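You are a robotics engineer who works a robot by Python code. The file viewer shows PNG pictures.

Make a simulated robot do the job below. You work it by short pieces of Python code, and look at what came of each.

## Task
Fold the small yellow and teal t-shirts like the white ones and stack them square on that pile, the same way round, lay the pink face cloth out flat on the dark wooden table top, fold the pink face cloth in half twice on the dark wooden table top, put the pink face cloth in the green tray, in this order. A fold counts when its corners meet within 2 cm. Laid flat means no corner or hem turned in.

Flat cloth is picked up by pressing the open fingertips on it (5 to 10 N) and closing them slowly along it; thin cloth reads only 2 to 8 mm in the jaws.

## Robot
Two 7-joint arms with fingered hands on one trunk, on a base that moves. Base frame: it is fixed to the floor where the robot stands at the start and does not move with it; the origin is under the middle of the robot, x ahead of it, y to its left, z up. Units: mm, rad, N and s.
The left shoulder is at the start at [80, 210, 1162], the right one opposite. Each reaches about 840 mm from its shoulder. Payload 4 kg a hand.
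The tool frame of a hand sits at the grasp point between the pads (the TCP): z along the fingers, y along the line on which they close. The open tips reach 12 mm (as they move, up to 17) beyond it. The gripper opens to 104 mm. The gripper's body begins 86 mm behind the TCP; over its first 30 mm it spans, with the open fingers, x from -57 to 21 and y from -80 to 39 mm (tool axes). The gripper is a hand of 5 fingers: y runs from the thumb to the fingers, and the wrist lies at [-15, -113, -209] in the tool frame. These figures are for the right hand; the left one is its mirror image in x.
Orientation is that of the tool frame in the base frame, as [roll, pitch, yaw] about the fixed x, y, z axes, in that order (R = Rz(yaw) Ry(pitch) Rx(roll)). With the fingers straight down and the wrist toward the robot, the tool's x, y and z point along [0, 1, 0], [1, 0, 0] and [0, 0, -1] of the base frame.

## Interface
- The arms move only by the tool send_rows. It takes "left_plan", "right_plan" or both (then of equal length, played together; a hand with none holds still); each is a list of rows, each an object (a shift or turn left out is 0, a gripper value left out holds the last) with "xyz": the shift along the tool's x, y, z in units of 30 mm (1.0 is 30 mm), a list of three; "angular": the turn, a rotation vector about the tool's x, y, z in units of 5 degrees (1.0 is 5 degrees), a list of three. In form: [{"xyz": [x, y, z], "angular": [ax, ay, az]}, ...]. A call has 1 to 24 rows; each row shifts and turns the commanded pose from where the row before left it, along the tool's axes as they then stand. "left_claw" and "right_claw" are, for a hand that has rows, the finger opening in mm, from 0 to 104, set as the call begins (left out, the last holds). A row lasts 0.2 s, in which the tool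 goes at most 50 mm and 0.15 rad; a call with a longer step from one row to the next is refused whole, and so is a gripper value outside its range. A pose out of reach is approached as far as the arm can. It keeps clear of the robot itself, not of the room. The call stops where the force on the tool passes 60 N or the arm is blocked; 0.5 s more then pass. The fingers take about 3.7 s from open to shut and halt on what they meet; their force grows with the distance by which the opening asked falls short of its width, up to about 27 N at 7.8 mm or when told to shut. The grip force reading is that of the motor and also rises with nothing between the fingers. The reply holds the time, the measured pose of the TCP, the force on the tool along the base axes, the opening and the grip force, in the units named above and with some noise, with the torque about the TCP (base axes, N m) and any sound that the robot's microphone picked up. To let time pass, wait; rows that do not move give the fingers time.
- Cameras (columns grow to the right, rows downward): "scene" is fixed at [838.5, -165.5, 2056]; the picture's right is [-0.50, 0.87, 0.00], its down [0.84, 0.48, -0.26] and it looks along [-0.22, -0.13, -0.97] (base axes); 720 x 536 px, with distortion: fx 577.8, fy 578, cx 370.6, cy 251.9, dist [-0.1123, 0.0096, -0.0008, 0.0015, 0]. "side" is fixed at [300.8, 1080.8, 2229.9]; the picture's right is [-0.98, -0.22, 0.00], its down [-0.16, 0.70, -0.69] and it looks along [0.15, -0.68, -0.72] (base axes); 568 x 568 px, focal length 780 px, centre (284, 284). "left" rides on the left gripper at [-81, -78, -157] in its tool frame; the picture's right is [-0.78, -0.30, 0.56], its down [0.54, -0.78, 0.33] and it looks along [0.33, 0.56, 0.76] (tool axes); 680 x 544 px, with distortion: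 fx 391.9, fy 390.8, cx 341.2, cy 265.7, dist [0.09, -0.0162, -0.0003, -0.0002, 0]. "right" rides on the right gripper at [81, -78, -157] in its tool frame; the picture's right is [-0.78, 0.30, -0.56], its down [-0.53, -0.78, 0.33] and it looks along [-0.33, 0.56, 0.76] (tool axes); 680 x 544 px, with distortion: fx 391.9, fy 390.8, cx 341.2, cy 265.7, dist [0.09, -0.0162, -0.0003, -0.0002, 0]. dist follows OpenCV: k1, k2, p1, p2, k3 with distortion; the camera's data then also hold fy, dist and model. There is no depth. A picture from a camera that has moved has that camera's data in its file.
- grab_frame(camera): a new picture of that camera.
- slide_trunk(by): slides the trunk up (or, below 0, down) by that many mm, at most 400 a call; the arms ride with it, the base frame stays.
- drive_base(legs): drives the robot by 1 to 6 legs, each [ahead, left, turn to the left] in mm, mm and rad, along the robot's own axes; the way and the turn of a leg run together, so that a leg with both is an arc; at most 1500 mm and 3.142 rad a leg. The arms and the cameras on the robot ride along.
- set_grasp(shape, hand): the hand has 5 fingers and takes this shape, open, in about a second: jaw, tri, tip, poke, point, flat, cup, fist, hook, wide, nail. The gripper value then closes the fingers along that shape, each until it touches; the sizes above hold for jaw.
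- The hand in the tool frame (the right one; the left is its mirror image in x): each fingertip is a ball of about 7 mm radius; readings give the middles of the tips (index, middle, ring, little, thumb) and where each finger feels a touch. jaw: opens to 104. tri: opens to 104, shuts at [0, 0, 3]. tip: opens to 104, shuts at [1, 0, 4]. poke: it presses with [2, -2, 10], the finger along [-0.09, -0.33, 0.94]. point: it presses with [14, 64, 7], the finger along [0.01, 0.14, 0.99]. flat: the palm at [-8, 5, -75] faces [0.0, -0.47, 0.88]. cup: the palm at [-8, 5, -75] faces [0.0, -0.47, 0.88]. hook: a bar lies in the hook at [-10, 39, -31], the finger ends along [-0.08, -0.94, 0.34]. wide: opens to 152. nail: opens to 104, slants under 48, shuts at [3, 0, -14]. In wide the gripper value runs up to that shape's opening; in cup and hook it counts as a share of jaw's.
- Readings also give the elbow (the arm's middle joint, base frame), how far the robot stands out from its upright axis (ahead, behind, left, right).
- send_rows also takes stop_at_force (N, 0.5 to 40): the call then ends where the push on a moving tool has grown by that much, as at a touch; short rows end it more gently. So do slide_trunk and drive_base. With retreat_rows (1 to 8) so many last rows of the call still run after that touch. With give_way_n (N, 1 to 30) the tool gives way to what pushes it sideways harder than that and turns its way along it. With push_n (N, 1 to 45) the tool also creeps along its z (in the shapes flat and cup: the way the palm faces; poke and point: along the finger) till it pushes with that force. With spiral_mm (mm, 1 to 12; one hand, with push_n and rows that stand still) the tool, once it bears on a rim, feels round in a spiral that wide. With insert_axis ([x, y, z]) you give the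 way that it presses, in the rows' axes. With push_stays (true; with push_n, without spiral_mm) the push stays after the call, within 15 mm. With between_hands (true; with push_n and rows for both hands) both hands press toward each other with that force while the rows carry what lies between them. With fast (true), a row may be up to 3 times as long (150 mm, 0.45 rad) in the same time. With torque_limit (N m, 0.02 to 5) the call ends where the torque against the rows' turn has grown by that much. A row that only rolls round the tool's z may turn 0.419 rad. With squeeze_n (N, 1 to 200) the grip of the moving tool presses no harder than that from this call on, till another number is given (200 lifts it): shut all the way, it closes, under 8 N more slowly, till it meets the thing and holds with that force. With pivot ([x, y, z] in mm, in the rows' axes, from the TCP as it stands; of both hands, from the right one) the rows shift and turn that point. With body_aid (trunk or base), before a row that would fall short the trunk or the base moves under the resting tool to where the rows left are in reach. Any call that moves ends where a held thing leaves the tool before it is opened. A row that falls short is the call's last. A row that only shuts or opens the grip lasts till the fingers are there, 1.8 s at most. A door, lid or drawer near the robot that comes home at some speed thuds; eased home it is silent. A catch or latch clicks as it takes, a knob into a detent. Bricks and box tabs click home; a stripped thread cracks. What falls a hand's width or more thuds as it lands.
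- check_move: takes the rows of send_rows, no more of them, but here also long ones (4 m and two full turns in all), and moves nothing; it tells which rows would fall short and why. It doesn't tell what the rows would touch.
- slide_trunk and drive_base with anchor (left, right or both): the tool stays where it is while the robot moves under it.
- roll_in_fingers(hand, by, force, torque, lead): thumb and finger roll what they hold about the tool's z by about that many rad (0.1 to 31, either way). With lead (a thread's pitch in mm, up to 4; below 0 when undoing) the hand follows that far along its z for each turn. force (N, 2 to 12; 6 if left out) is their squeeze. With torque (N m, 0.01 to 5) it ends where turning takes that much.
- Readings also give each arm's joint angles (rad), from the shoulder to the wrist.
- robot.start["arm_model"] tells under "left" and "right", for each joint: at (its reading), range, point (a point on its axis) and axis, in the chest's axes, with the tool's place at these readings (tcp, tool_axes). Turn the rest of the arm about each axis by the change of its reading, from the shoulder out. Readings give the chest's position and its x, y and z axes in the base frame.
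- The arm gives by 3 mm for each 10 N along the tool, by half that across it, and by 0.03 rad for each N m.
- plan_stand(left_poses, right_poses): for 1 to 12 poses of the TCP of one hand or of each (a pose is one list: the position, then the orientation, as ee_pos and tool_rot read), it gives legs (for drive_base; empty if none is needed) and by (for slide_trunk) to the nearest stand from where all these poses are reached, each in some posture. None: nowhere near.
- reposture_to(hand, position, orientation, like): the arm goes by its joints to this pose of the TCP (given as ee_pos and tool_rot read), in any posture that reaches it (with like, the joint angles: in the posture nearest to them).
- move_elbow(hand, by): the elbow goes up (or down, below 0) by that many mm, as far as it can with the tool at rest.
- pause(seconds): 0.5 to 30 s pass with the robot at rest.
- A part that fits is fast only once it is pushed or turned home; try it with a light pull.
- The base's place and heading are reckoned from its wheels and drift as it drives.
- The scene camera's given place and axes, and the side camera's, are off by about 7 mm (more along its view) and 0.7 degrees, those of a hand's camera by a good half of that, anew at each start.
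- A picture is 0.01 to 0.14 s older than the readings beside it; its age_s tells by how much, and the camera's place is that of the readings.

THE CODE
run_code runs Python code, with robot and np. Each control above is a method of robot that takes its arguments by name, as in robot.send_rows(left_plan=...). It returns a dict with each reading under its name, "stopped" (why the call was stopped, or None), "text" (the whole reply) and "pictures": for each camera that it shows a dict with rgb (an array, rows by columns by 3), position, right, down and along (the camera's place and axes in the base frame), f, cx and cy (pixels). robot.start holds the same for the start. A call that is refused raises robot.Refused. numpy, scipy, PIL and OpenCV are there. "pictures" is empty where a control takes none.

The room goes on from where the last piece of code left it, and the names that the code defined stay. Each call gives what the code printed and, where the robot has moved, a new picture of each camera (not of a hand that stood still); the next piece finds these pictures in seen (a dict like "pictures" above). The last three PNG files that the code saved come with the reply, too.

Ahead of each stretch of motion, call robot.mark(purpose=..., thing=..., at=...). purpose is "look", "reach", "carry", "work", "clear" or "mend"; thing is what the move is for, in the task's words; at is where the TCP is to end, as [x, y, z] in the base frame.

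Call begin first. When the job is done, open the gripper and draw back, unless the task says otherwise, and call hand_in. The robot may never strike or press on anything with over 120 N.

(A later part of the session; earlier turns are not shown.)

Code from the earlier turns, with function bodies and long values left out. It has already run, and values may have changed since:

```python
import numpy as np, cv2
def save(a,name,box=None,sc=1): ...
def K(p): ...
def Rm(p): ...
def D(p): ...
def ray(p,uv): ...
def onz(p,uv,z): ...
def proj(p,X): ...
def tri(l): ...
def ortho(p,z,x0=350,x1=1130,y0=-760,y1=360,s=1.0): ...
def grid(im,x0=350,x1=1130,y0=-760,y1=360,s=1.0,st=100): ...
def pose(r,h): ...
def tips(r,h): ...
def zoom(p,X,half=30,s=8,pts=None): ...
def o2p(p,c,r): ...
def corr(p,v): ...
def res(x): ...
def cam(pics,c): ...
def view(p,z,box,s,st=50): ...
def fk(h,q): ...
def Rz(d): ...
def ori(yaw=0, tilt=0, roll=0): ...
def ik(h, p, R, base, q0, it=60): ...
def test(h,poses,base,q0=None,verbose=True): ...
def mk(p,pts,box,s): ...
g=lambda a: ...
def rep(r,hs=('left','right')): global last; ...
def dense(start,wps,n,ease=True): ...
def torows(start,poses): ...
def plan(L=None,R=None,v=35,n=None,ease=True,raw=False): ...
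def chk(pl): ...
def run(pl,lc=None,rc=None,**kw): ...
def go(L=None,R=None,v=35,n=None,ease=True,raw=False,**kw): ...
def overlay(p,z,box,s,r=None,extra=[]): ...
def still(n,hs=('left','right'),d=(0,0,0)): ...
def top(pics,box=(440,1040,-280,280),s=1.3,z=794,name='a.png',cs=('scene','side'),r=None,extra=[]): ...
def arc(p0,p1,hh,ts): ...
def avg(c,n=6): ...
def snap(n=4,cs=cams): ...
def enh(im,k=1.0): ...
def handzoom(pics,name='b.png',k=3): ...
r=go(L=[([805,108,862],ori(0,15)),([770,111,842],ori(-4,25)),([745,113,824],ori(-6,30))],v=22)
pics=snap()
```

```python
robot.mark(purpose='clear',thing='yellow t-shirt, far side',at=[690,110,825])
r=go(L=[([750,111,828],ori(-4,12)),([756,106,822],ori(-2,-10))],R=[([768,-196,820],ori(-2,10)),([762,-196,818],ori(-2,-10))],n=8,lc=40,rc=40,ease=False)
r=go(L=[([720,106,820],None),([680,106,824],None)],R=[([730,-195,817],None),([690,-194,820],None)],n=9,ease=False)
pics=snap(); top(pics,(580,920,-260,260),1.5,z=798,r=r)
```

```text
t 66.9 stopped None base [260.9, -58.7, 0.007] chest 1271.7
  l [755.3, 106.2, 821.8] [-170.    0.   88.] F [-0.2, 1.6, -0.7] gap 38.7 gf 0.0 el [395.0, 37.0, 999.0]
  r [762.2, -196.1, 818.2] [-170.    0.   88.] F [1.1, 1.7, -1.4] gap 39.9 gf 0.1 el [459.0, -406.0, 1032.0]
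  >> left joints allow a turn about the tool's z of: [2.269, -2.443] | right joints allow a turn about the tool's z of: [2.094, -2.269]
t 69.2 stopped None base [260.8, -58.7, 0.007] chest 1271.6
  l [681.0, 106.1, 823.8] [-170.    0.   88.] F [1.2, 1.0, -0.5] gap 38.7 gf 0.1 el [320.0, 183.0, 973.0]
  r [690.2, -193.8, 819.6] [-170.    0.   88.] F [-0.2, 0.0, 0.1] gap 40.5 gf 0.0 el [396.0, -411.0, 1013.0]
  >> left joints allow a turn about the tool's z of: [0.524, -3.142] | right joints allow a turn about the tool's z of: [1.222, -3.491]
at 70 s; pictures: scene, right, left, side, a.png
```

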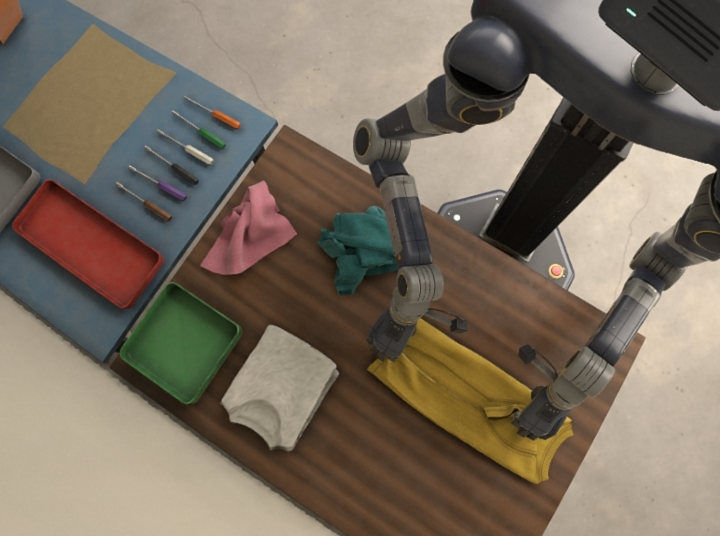

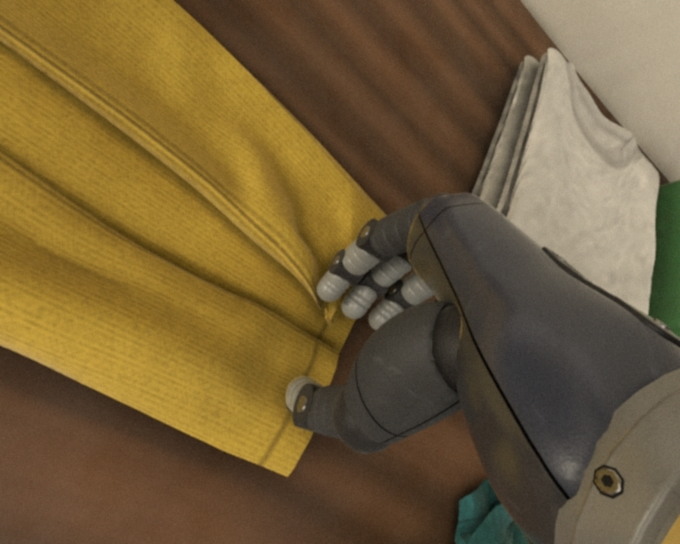

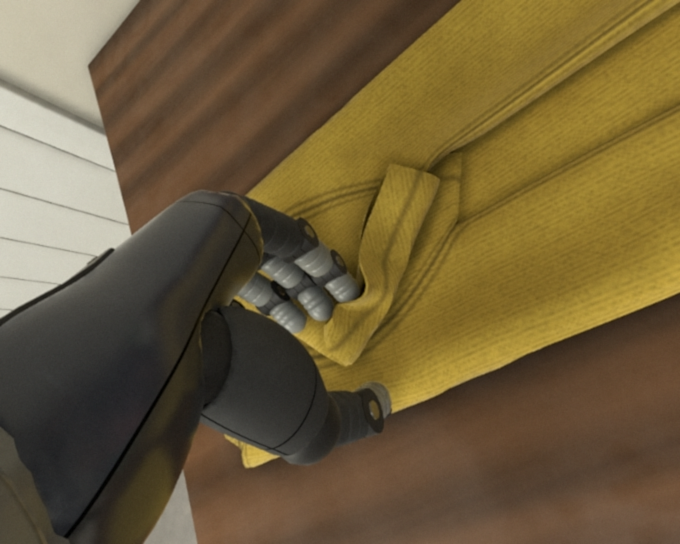

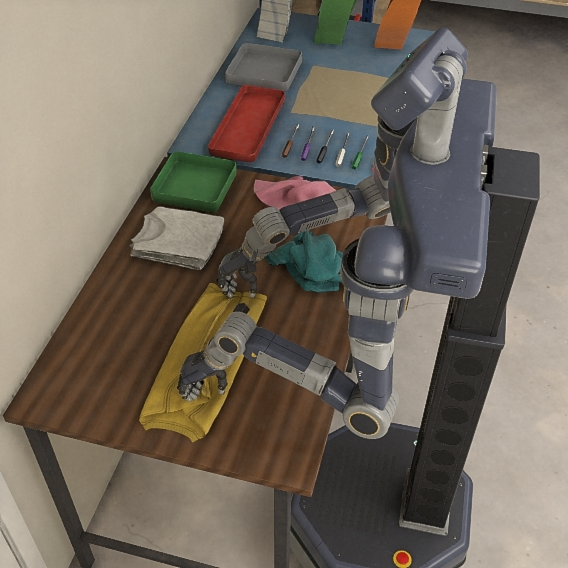

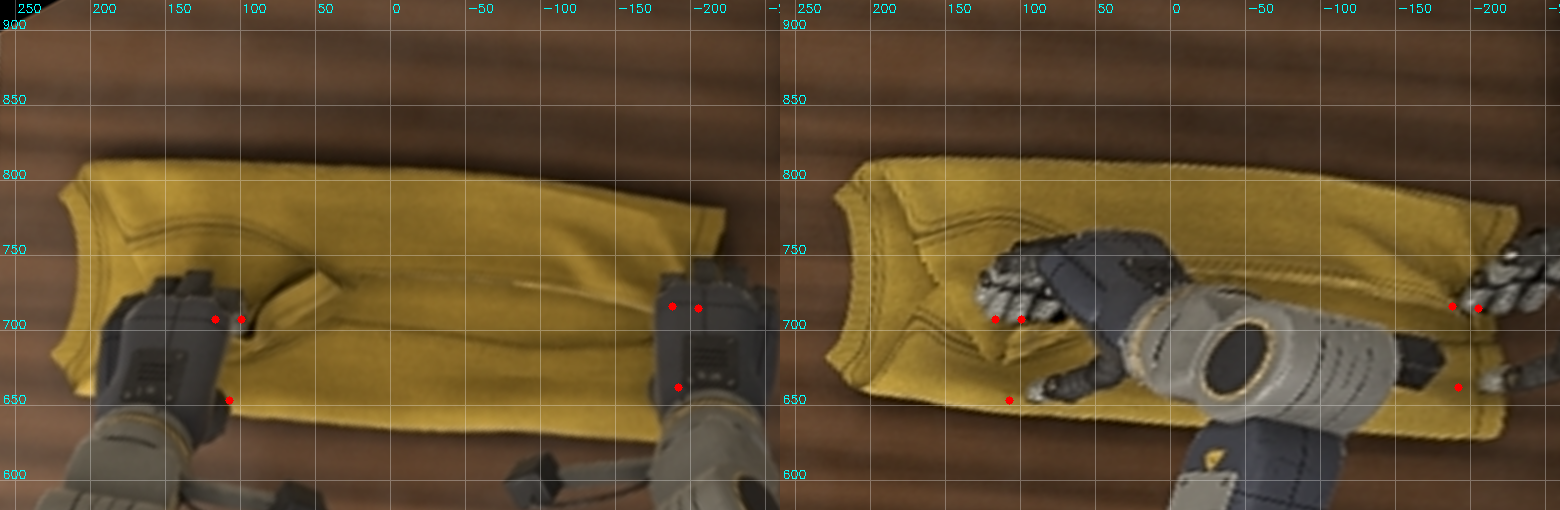

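```python
r=go(L=[([662,106,825],None),([655,108,850],ori(-5,-5))],R=[([712,-194,818],None),([716,-190,850],ori(0,-5))],n=7)
pics=snap(); top(pics,(580,920,-260,260),1.5,z=798,r=r)
base=(260.9,-58.7,0.4,1271)
Lp=[([720,150,880],ori(-45)),([788,178,805],ori(-92)),([780,0,960],ori(-92,-10)),([768,-190,825],ori(-92,-20))]
Rp=[([690,0,880],ori(45)),([673,178,805],ori(88)),([665,0,960],ori(88,15)),([653,-190,825],ori(88,30))]
test('left',Lp,base);test('right',Rp,base)
c=robot.check_move(**plan(Lp,Rp,n=24)); print(c['text'])
```

```text
t 71.6 stopped None base [260.9, -58.7, 0.007] chest 1271.5
  l [654.0, 108.0, 850.0] [-175.   -0.   85.] F [0.3, 0.9, -1.7] gap 38.7 gf 0.1 el [300.0, 268.0, 997.0]
  r [715.8, -189.9, 850.2] [-175.   -0.   90.] F [0.5, 1.0, -0.6] gap 40.5 gf 0.1 el [410.0, -416.0, 1018.0]
  >> left joints allow a turn about the tool's z of: [1.047, -3.491] | right joints allow a turn about the tool's z of: [1.222, -3.665]
l [720 150 880] err 0 margin 0.01 [-1.86 -0.74  1.58  1.67  1.04 -1.08 -0.51] [ 374.  353. 1048.]
l [788 178 805] err 303 margin 0.01 [-1.86 -1.05  1.38  1.03  1.88 -1.09 -1.6 ] [ 391.  411. 1125.]
l [780   0 960] err 429 margin 0.01 [-1.86 -1.14  1.61  1.64  1.46 -1.21 -0.7 ] [ 394.  421. 1145.]
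l [ 768 -190  825] err 0 margin 0.33 [-0.75  1.07  0.81  0.36 -0.43 -1.22 -1.21] [ 516.  -31. 1115.]
r [690   0 880] err 0 margin 0.91 [ 0.44  0.71 -1.51  1.65  0.47 -1.07  0.41] [ 509. -366. 1044.]
r [673 178 805] err 0 margin 0.73 [-0.33  0.96 -1.37  0.77  1.38 -0.69 -0.63] [ 576. -205. 1096.]
r [665   0 960] err 0 margin 0.91 [ 0.62  0.89 -1.48  1.66  1.45 -0.95 -0.72] [ 519. -417. 1082.]
r [ 653 -190  825] err 0 margin 0.60 [ 1.27  0.6  -1.59  1.2   1.86 -1.33 -1.81] [ 373. -435. 1025.]
every row is in reach
left fingertips at the last pose, as now bent (base frame): [[761.0, -214.0, 812.0], [778.0, -215.0, 812.0], [794.0, -217.0, 816.0], [810.0, -225.0, 827.0], [769.0, -163.0, 832.0]]
right fingertips at the last pose, as now bent (base frame): [[648.0, -165.0, 835.0], [665.0, -165.0, 835.0], [682.0, -168.0, 839.0], [697.0, -172.0, 850.0], [652.0, -213.0, 809.0]]
at 72 s; pictures: scene, right, left, side, a.png
```

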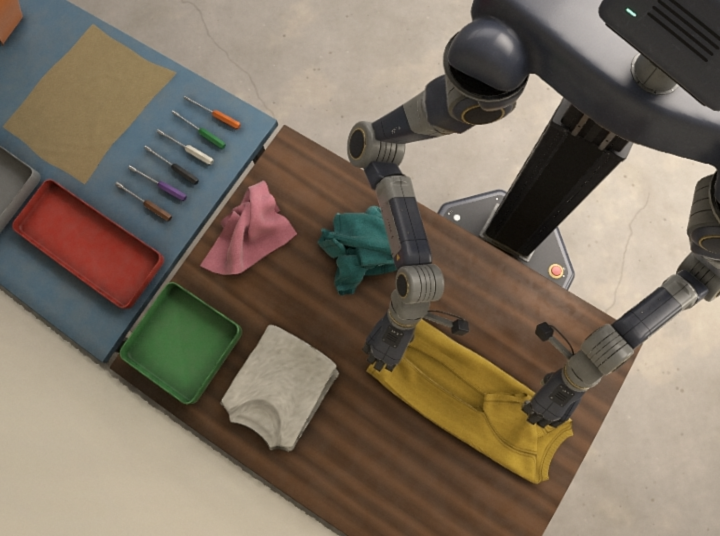

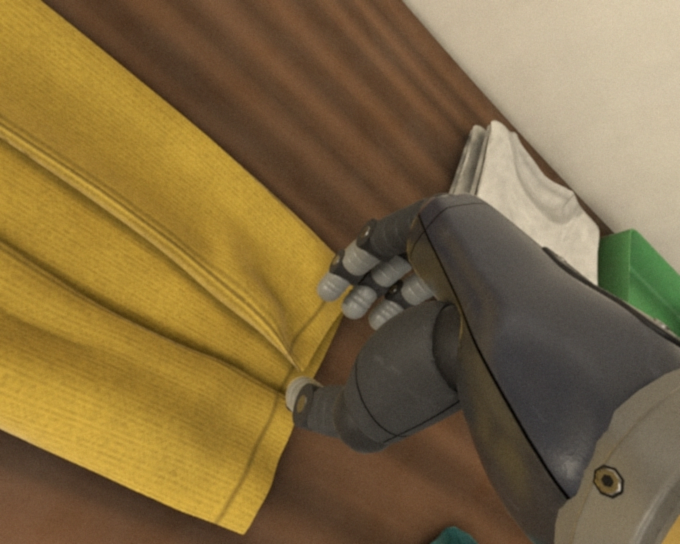

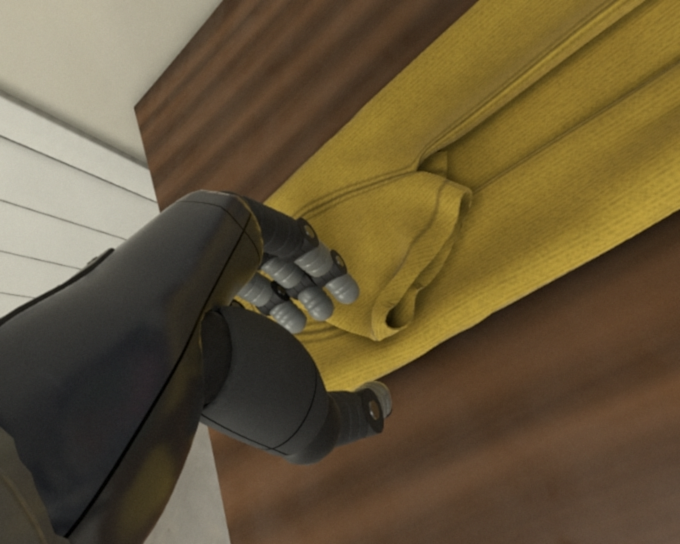

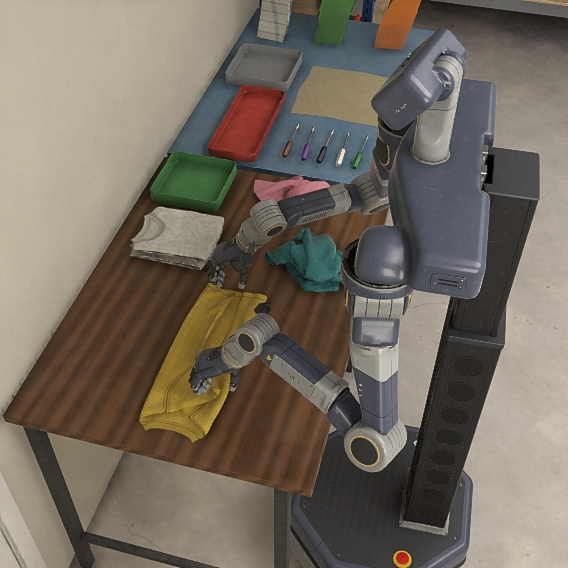

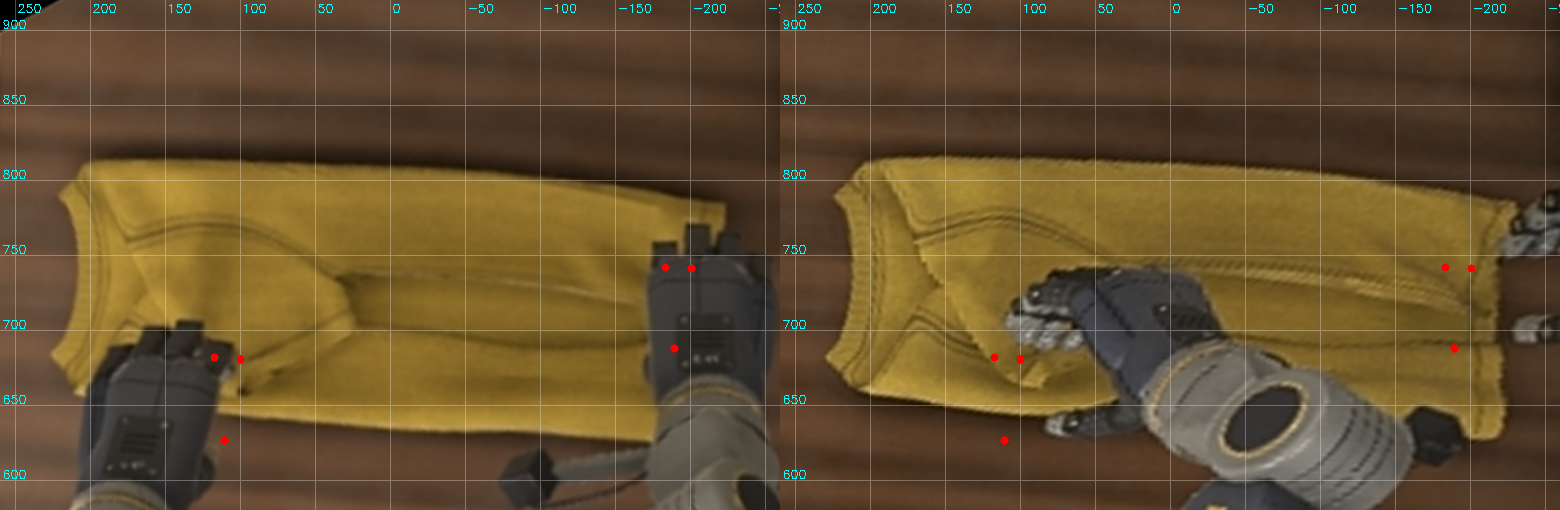

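```python
robot.mark(purpose='reach',thing='yellow t-shirt, both shoulders',at=[788,178,825])
Lp=[([740,160,885],ori(-50)),([788,177,860],ori(-86)),([788,177,828],ori(-92,1))]
Rp=[([690,-20,890],ori(45)),([674,150,865],ori(82)),([674,179,828],ori(88,1))]
pl=plan(Lp,Rp,v=40); c=chk(pl)
if 'every row' in c['text']:
    r=run(pl,lc=36,rc=36)
    pics=snap(); top(pics,(620,860,90,270),2.4,z=798,r=r,cs=('left','right','side'))
```

```text
check 15 rows: every row is in reach
left fingertips at the last pose, as now bent (base frame): [[782.0, 150.0, 824.0], [799.0, 149.0, 824.0], [815.0, 149.0, 828.0], [831.0, 145.0, 841.0], [790.0, 204.0, 824.0]]
right fingertips at the last pose, as now bent (base frame): [[669.0, 206.0, 824.0], [686.0, 206.0, 824.0], [703.0, 205.0, 828.0], [718.0, 206.0, 840.0], [673.0, 151.0, 824.0]]
t 78.2 stopped None base [260.9, -58.7, 0.007] chest 1271.2
  l [789.4, 176.6, 827.2] [179.   0.  -2.] F [-1.1, 0.5, 0.0] gap 36.3 gf 0.0 el [510.0, 235.0, 1039.0]
  r [674.7, 179.2, 827.7] [179.   0. 178.] F [0.5, 0.6, 1.0] gap 36.3 gf 0.0 el [578.0, -215.0, 1094.0]
  >> left joints allow a turn about the tool's z of: [0.698, -1.745] | right joints allow a turn about the tool's z of: [1.396, -0.698]
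at 78 s; pictures: scene, right, left, side, a.png
```

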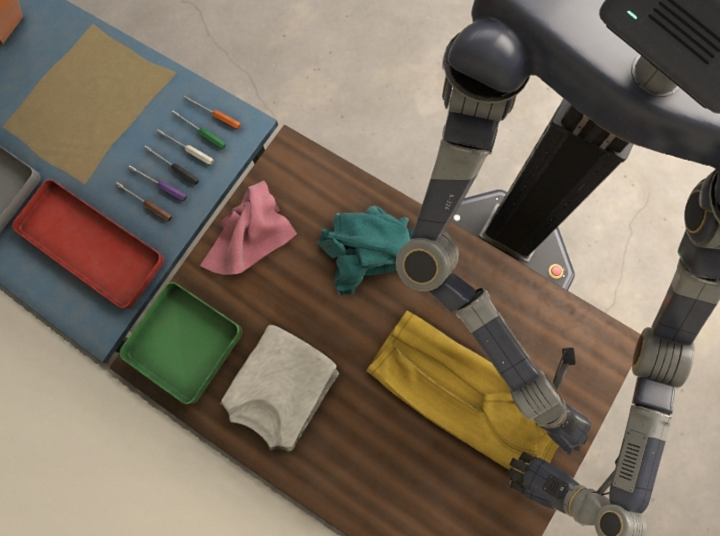

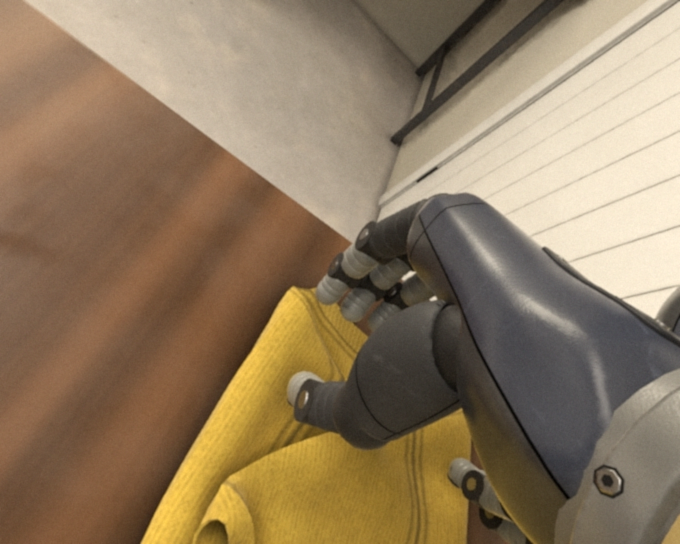

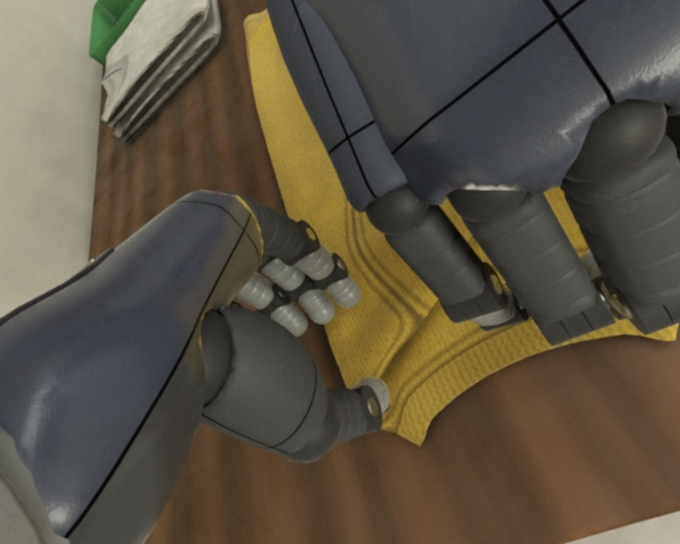

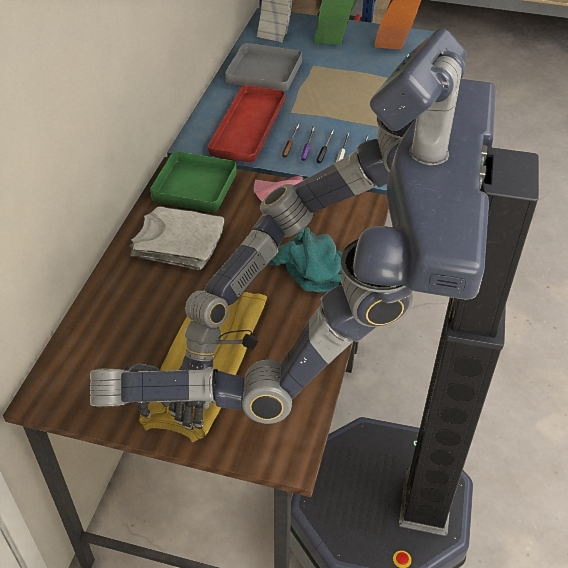

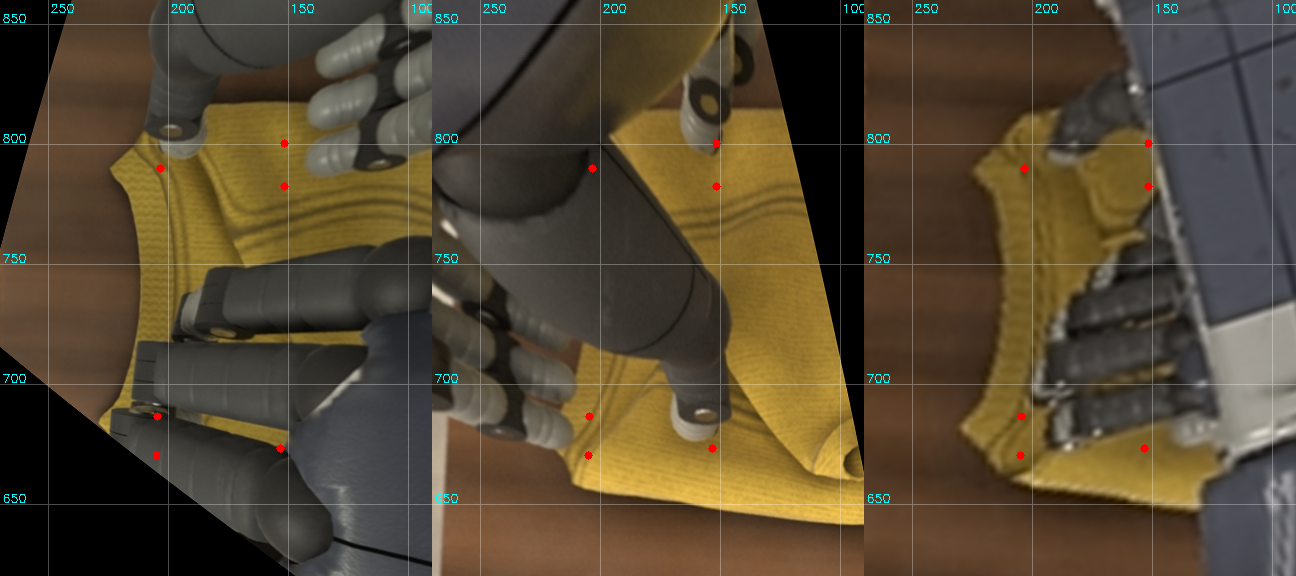

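```python
def pinch(dL=None,dR=None,gap=36,F=7,sq=15,n0=5):
    hs=[h for h,d in(('left',dL),('right',dR)) if d is not None]
    run(still(n0,hs),push_n=F)
    k=max(2,int(round(gap/5.6)))
    pl={h+'_plan':[{'xyz':[0,d/k/30,0]}]*k+[{'xyz':[0,0,0]}]*3 for h,d in(('left',dL),('right',dR)) if d is not None}
    r=run(pl,lc=0 if dL is not None else None,rc=0 if dR is not None else None,push_n=F,squeeze_n=sq)
    for h in hs: print(h,'tips y',[t[1] for t in r[h+'_fingertips']])
    return r
go(L=[([791,180,811],ori(-92,1))],R=[([674,181,811],ori(88,1))],n=3)
r=pinch(17,-17)
pics=snap(); handzoom(pics)
```

```text
t 79.3 stopped None base [260.9, -58.7, 0.007] chest 1271.5
  l [790.6, 180.1, 811.2] [179.  -0.  -2.] F [-0.6, -0.9, 0.5] gap 36.3 gf 0.0 el [513.0, 235.0, 1041.0]
  r [674.2, 181.1, 810.5] [179.   0. 178.] F [0.6, 2.3, 0.1] gap 36.3 gf 0.0 el [574.0, -209.0, 1090.0]
  >> left joints allow a turn about the tool's z of: [0.524, -1.745] | right joints allow a turn about the tool's z of: [1.396, -0.524]
t 80.6 stopped None base [260.8, -58.7, 0.007] chest 1271.7
  l [790.4, 180.0, 804.8] [179.  -0.  -2.] F [-2.0, -0.2, 4.9] gap 36.3 gf 0.1 el [514.0, 235.0, 1042.0]
  r [673.9, 181.4, 804.9] [179.   0. 178.] F [-1.4, 0.3, 4.8] gap 36.3 gf 0.2 el [571.0, -207.1, 1088.0]
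  >> left_mean force: [-1.38, -0.12, 2.31] | right_mean force: [-0.81, 0.47, 2.44] | left joints allow a turn about the tool's z of: [0.524, -1.745] | right joints allow a turn about the tool's z of: [0.175, -0.524]
t 82.9 stopped None base [260.8, -58.7, 0.007] chest 1271.6
  l [790.1, 162.9, 805.0] [179.  -0.  -2.] F [-0.3, -0.4, 6.2] gap 0.0 gf 15.2 el [512.0, 228.0, 1038.0]
  r [673.1, 165.8, 805.3] [179.   0. 178.] F [0.1, 1.9, 8.8] gap 0.0 gf 15.0 el [571.0, -224.0, 1083.0]
  >> left_mean force: [-0.54, 0.43, 6.75] | right_mean force: [0.44, 2.59, 8.26] | left joints allow a turn about the tool's z of: [0.524, -1.745] | right joints allow a turn about the tool's z of: [1.571, -0.698]
left tips y [2.9, 4.4, 0.3, 1.1, -11.0]
right tips y [4.7, 3.4, 0.5, 2.2, -11.3]
at 83 s; pictures: scene, right, left, side, b.png
```

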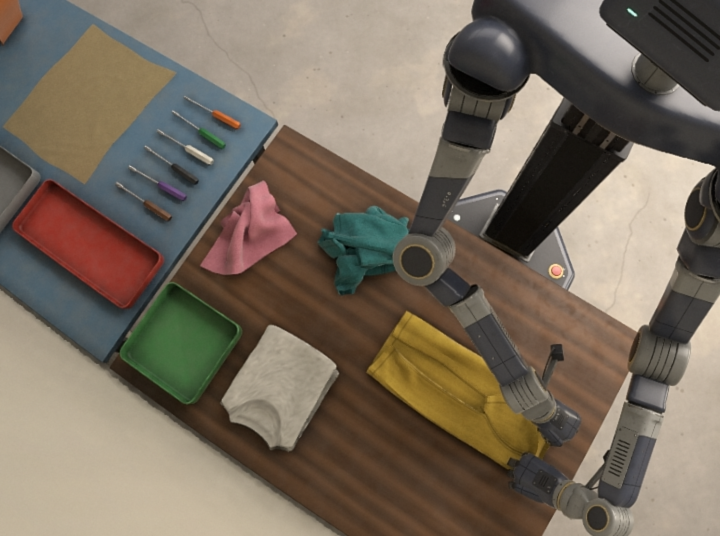

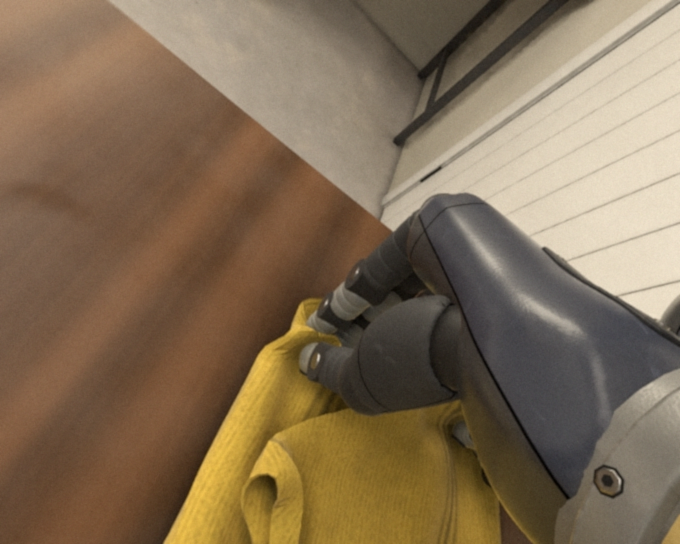

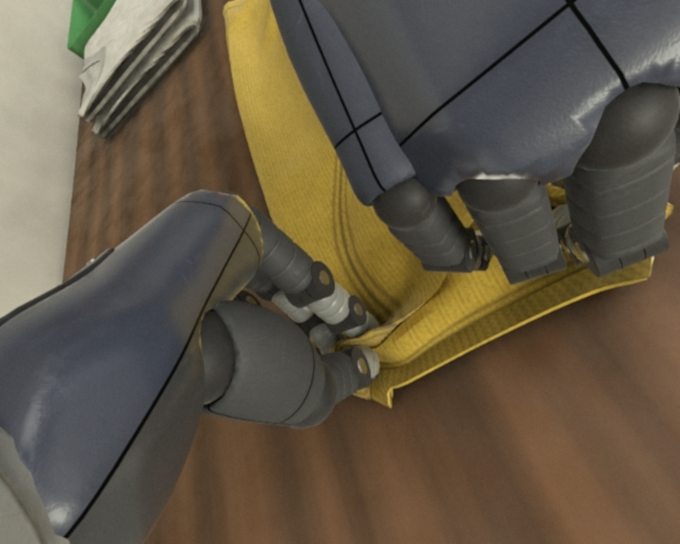

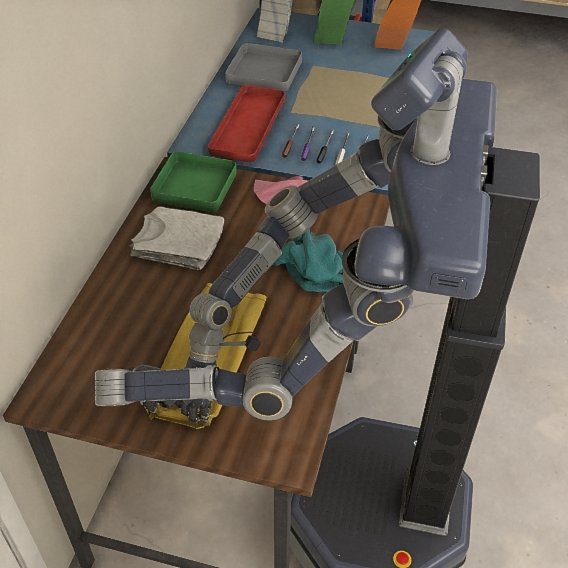

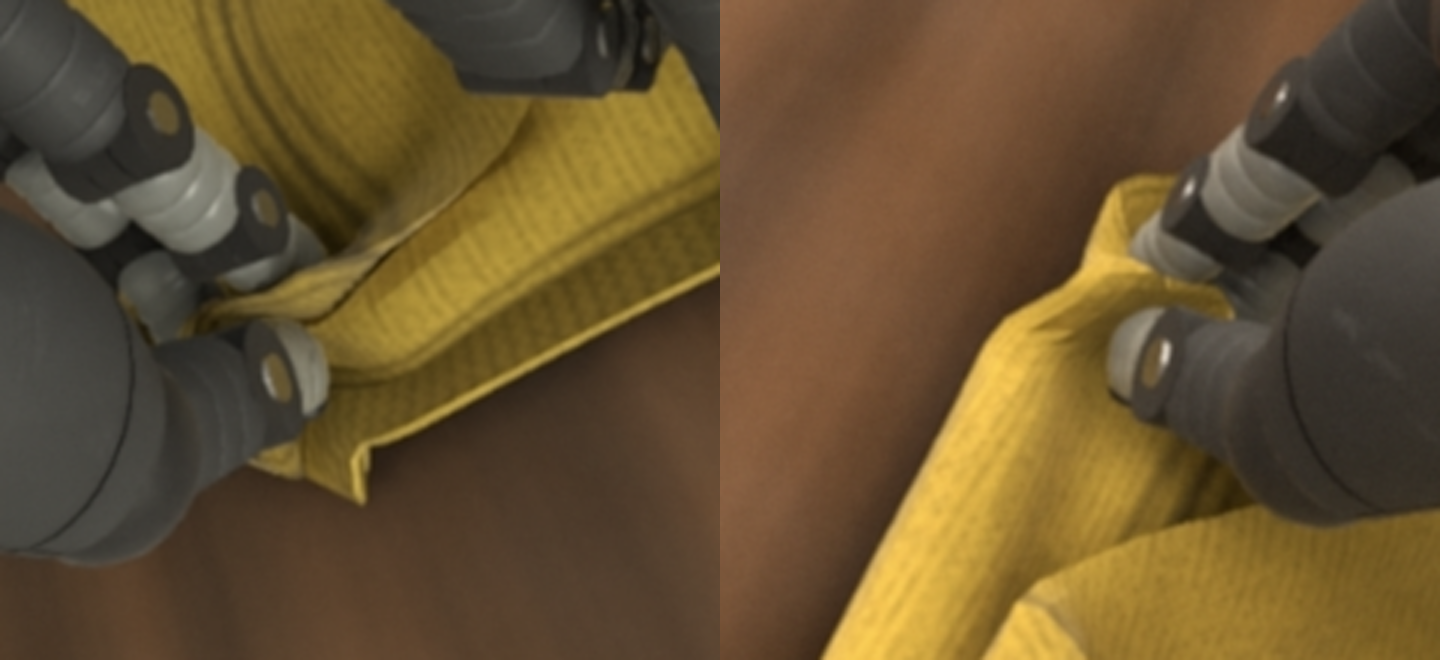

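```python
robot.mark(purpose='work',thing='yellow t-shirt, fold in half',at=[766,-168,832])
ts=np.linspace(0,1,21)[1:]
La=[(p,ori(-92,1-21*t)) for p,t in zip(arc([790,163,808],[766,-166,835],135,ts),ts)]
Ra=[(p,ori(88,1+29*t)) for p,t in zip(arc([673,166,808],[649,-162,835],135,ts),ts)]
c=robot.check_move(**plan(La,Ra,raw=True)); print(c['text'][:300])
if 'every row' in c['text']:
    r=go(La[:18],Ra[:18],raw=True)
    pics=snap(); top(pics,(560,880,-280,120),1.8,z=805,r=r)
```

```text
every row is in reach
left fingertips at the last pose, as now bent (base frame): [[758.0, -167.0, 827.0], [776.0, -169.0, 826.0], [793.0, -166.0, 830.0], [808.0, -172.0, 842.0], [765.0, -154.0, 831.0]]
right fingertips at the last pose, as now bent (base frame): [[646.0, -156.0, 831.0], [662.0, -15
t 87.7 stopped None base [260.8, -58.7, 0.007] chest 1271.2
  l [766.4, -158.3, 872.6] [-162.    0.   -2.] F [-1.1, -0.2, 0.4] gap 0.0 gf 15.0 el [555.0, 82.0, 1073.0]
  r [650.9, -155.7, 873.2] [153.   0. 178.] F [-0.2, 1.8, 0.4] gap 0.0 gf 15.2 el [367.0, -433.0, 1021.0]
  >> left joints allow a turn about the tool's z of: [0.524, -2.094] | right joints allow a turn about the tool's z of: [3.316, -2.269]
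at 88 s; pictures: scene, right, left, side, a.png
```

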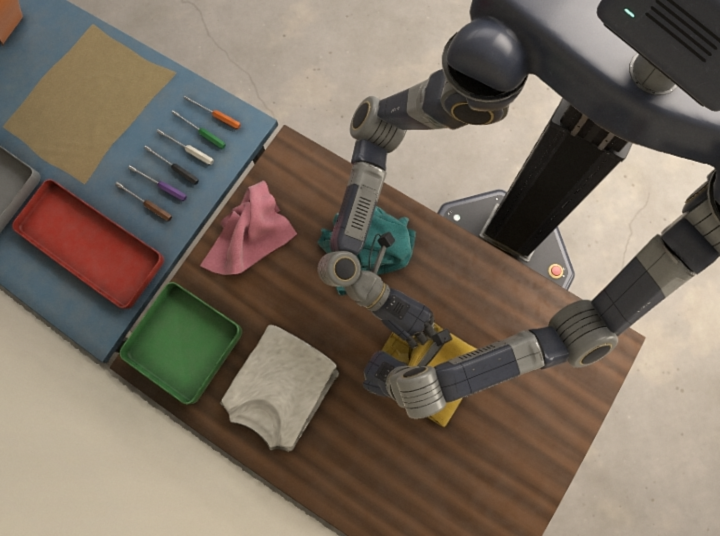

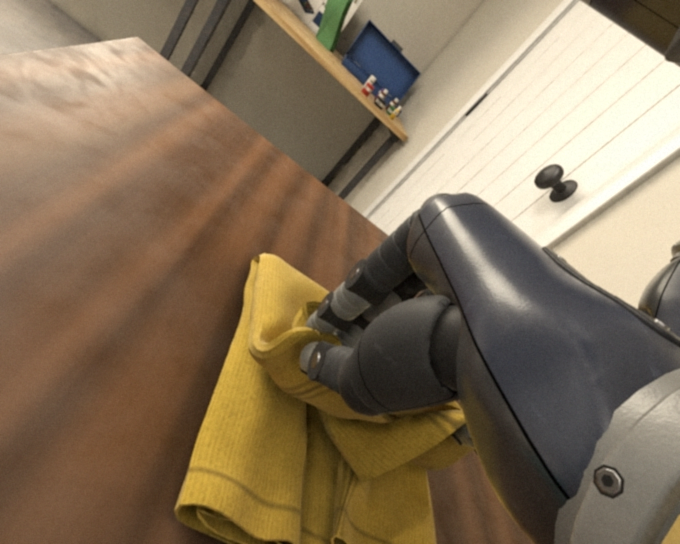

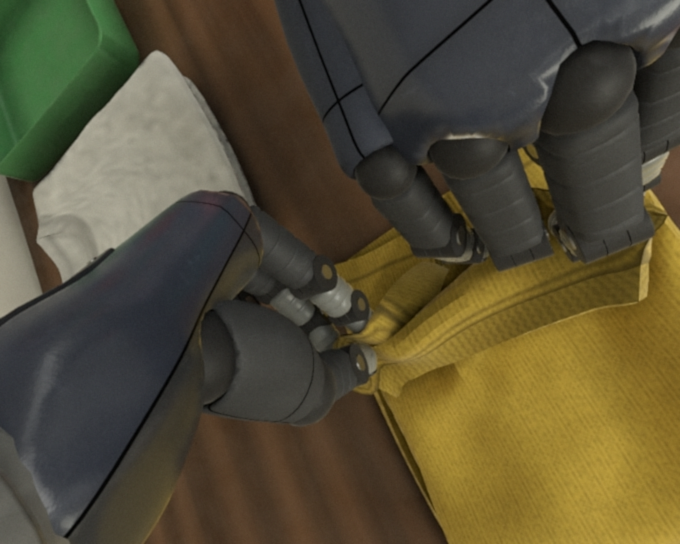

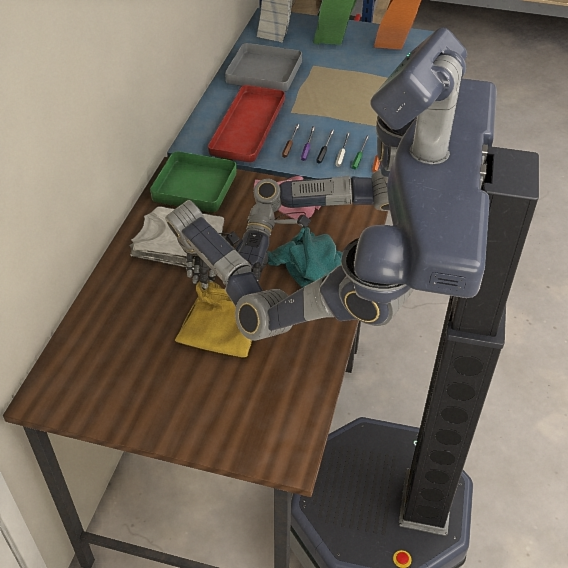

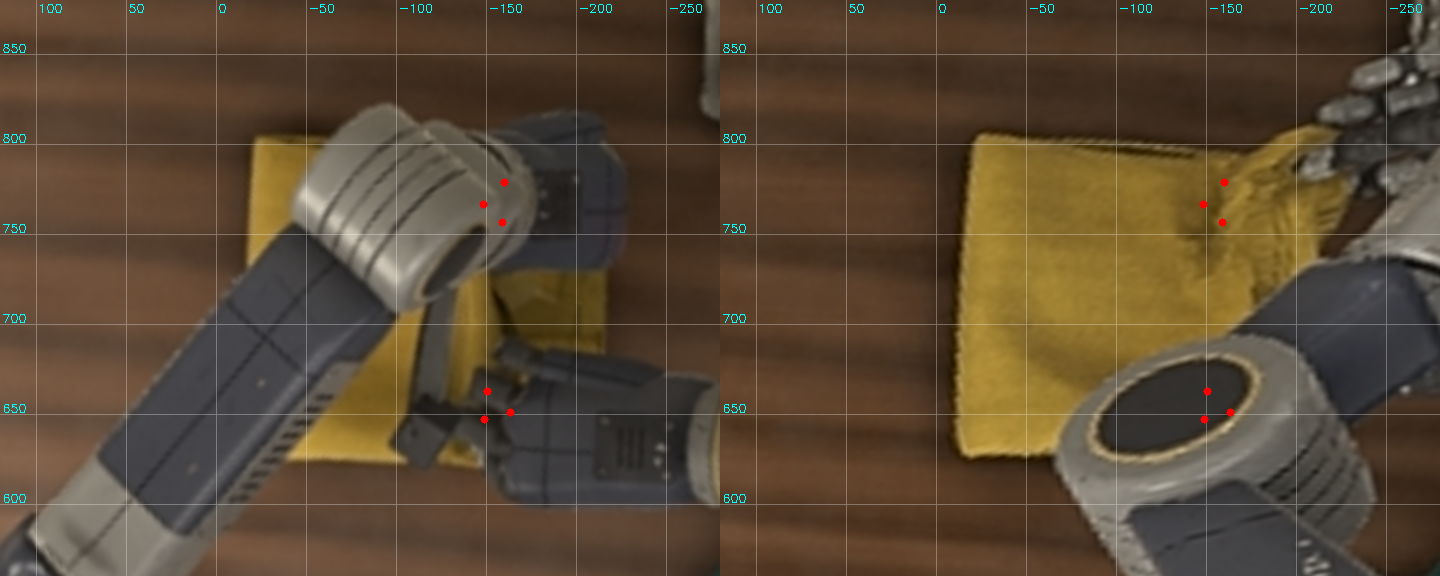

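```python
r=go(L=[([765,-168,832],ori(-92,-20))],R=[([648,-164,832],ori(88,30))],n=4)
pics=snap(); top(pics,(560,880,-280,120),1.8,z=810,r=r,name='b.png')
robot.mark(purpose='clear',thing='yellow t-shirt, shoulders',at=[765,-168,836])
r=go(L=[([765,-167,838],ori(-92,-5)),([765,-166,835],ori(-92,8))],R=[([650,-163,840],ori(88,10)),([652,-162,835],ori(88,-8))],n=10,lc=50,rc=50,ease=False)
pics=snap(); top(pics,(560,880,-280,120),1.8,z=810,r=r)
```

```text
t 89.0 stopped None base [260.9, -58.7, 0.007] chest 1271.0
  l [765.4, -167.8, 832.2] [-160.   -0.   -2.] F [-0.8, 0.5, 2.6] gap 0.0 gf 14.5 el [553.0, 66.0, 1077.0]
  r [648.1, -164.2, 832.6] [150.  -0. 178.] F [0.8, 1.3, 1.1] gap 0.0 gf 15.6 el [363.0, -421.1, 1013.0]
  >> left joints allow a turn about the tool's z of: [0.349, -2.094] | right joints allow a turn about the tool's z of: [1.047, -1.92]
t 92.3 stopped None base [260.9, -58.7, 0.007] chest 1271.1
  l [765.5, -165.4, 834.6] [172.  -0.  -2.] F [-1.4, -0.8, -0.4] gap 49.5 gf 0.0 el [514.0, 114.0, 1030.0]
  r [652.4, -161.8, 835.5] [-172.    0.  178.] F [0.1, -0.4, 1.4] gap 50.1 gf 0.1 el [447.0, -457.0, 1061.0]
  >> left joints allow a turn about the tool's z of: [0.524, -1.745] | right joints allow a turn about the tool's z of: [2.967, -1.571]
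at 92 s; pictures: scene, right, left, side, b.png, a.png
```

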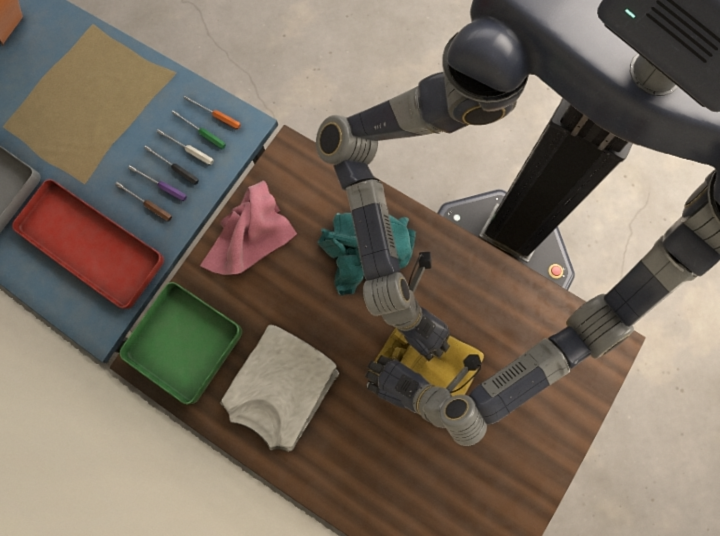

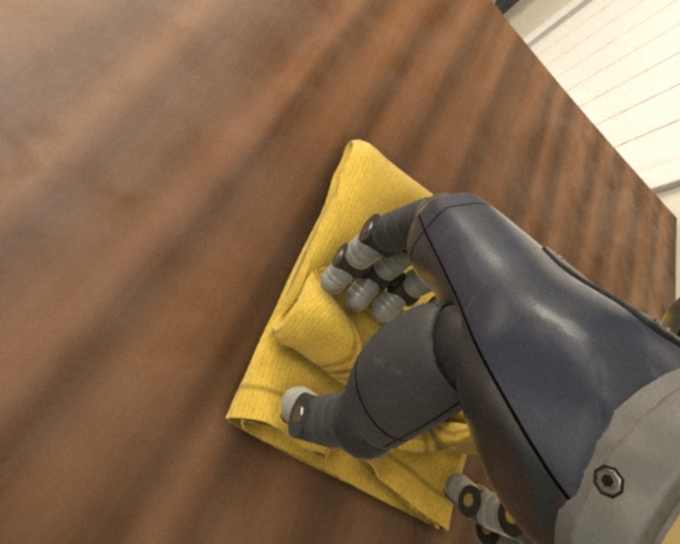

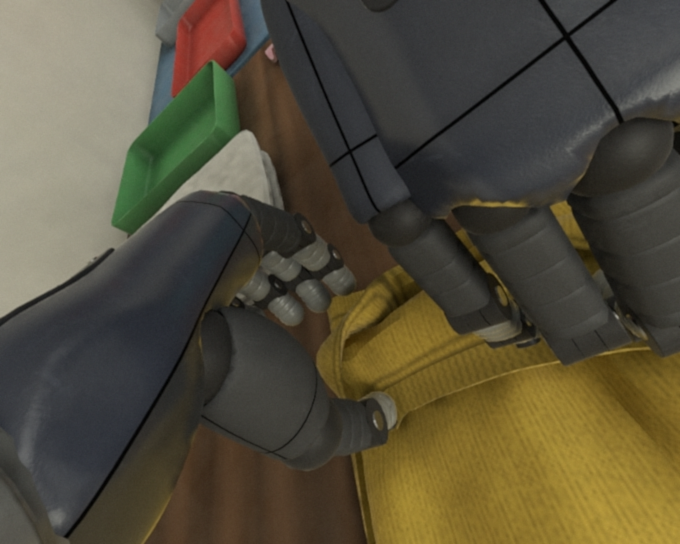

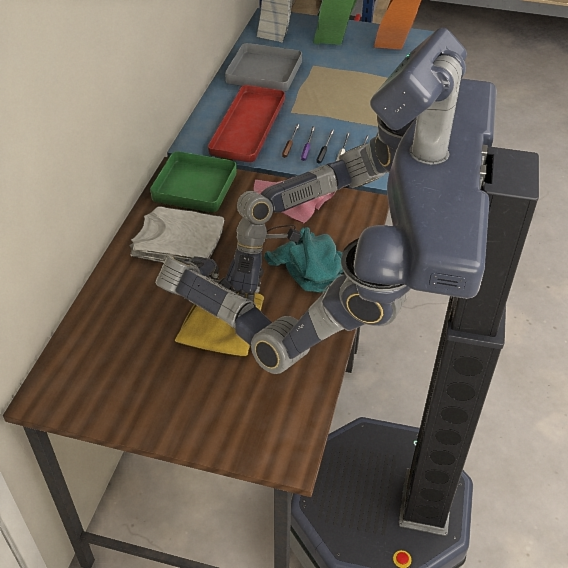

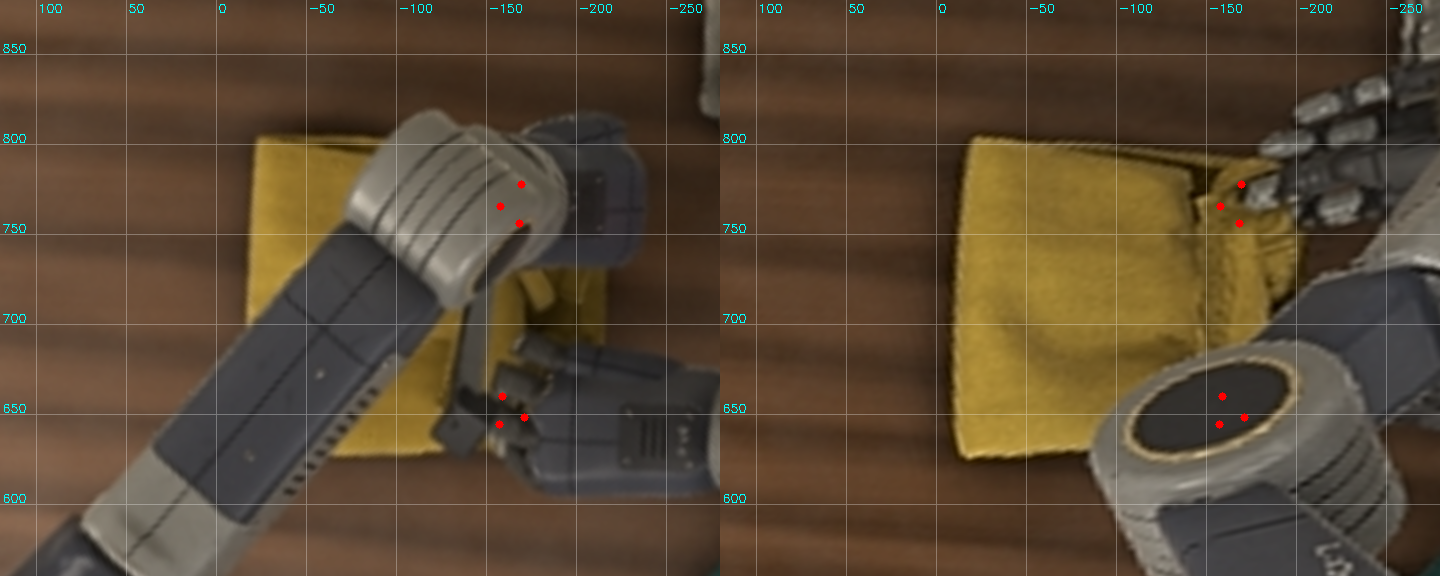

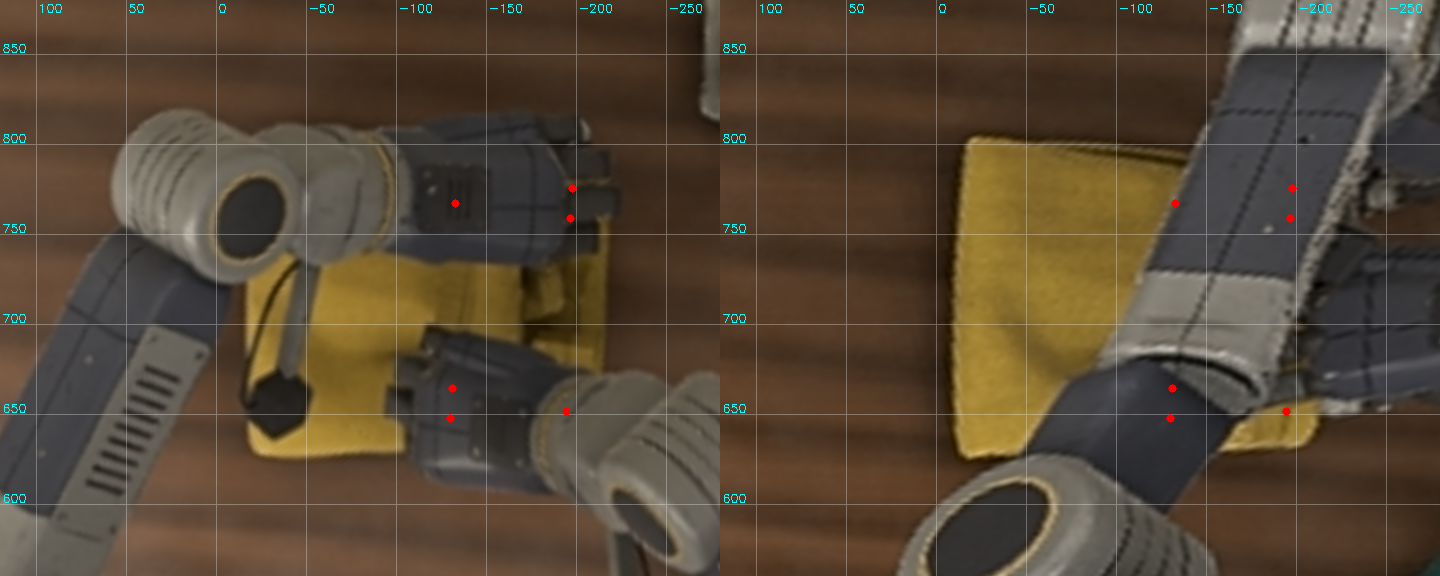

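```python
save(enh(pics['left']['rgb']),'a.png',(280,220,680,544),3);save(enh(pics['right']['rgb']),'b.png',(200,120,560,544),2.5)
save(enh(pics['scene']['rgb']),'c.png',(360,300,500,430),7)
print(tips(r,'left').round(),tips(r,'right').round())
for z in (815,825,835): print(z,[onz(cam(pics,'left'),uv,z).round().tolist() for uv in[(397,425),(470,383),(540,362),(640,350)]])
```

```text
[[ 759. -197.  835.]
 [ 775. -198.  835.]
 [ 793. -198.  839.]
 [ 807. -199.  851.]
 [ 767. -133.  827.]] [[ 648. -130.  828.]
 [ 664. -131.  827.]
 [ 682. -130.  832.]
 [ 696. -127.  843.]
 [ 651. -195.  837.]]
815 [[766.0, -128.0, 815.0], [728.0, -129.0, 815.0], [700.0, -124.0, 815.0], [672.0, -114.0, 815.0]]
825 [[762.0, -125.0, 825.0], [726.0, -126.0, 825.0], [700.0, -121.0, 825.0], [673.0, -111.0, 825.0]]
835 [[757.0, -121.0, 835.0], [724.0, -122.0, 835.0], [699.0, -117.0, 835.0], [674.0, -108.0, 835.0]]
at 92 s; pictures: a.png, b.png, c.png
```

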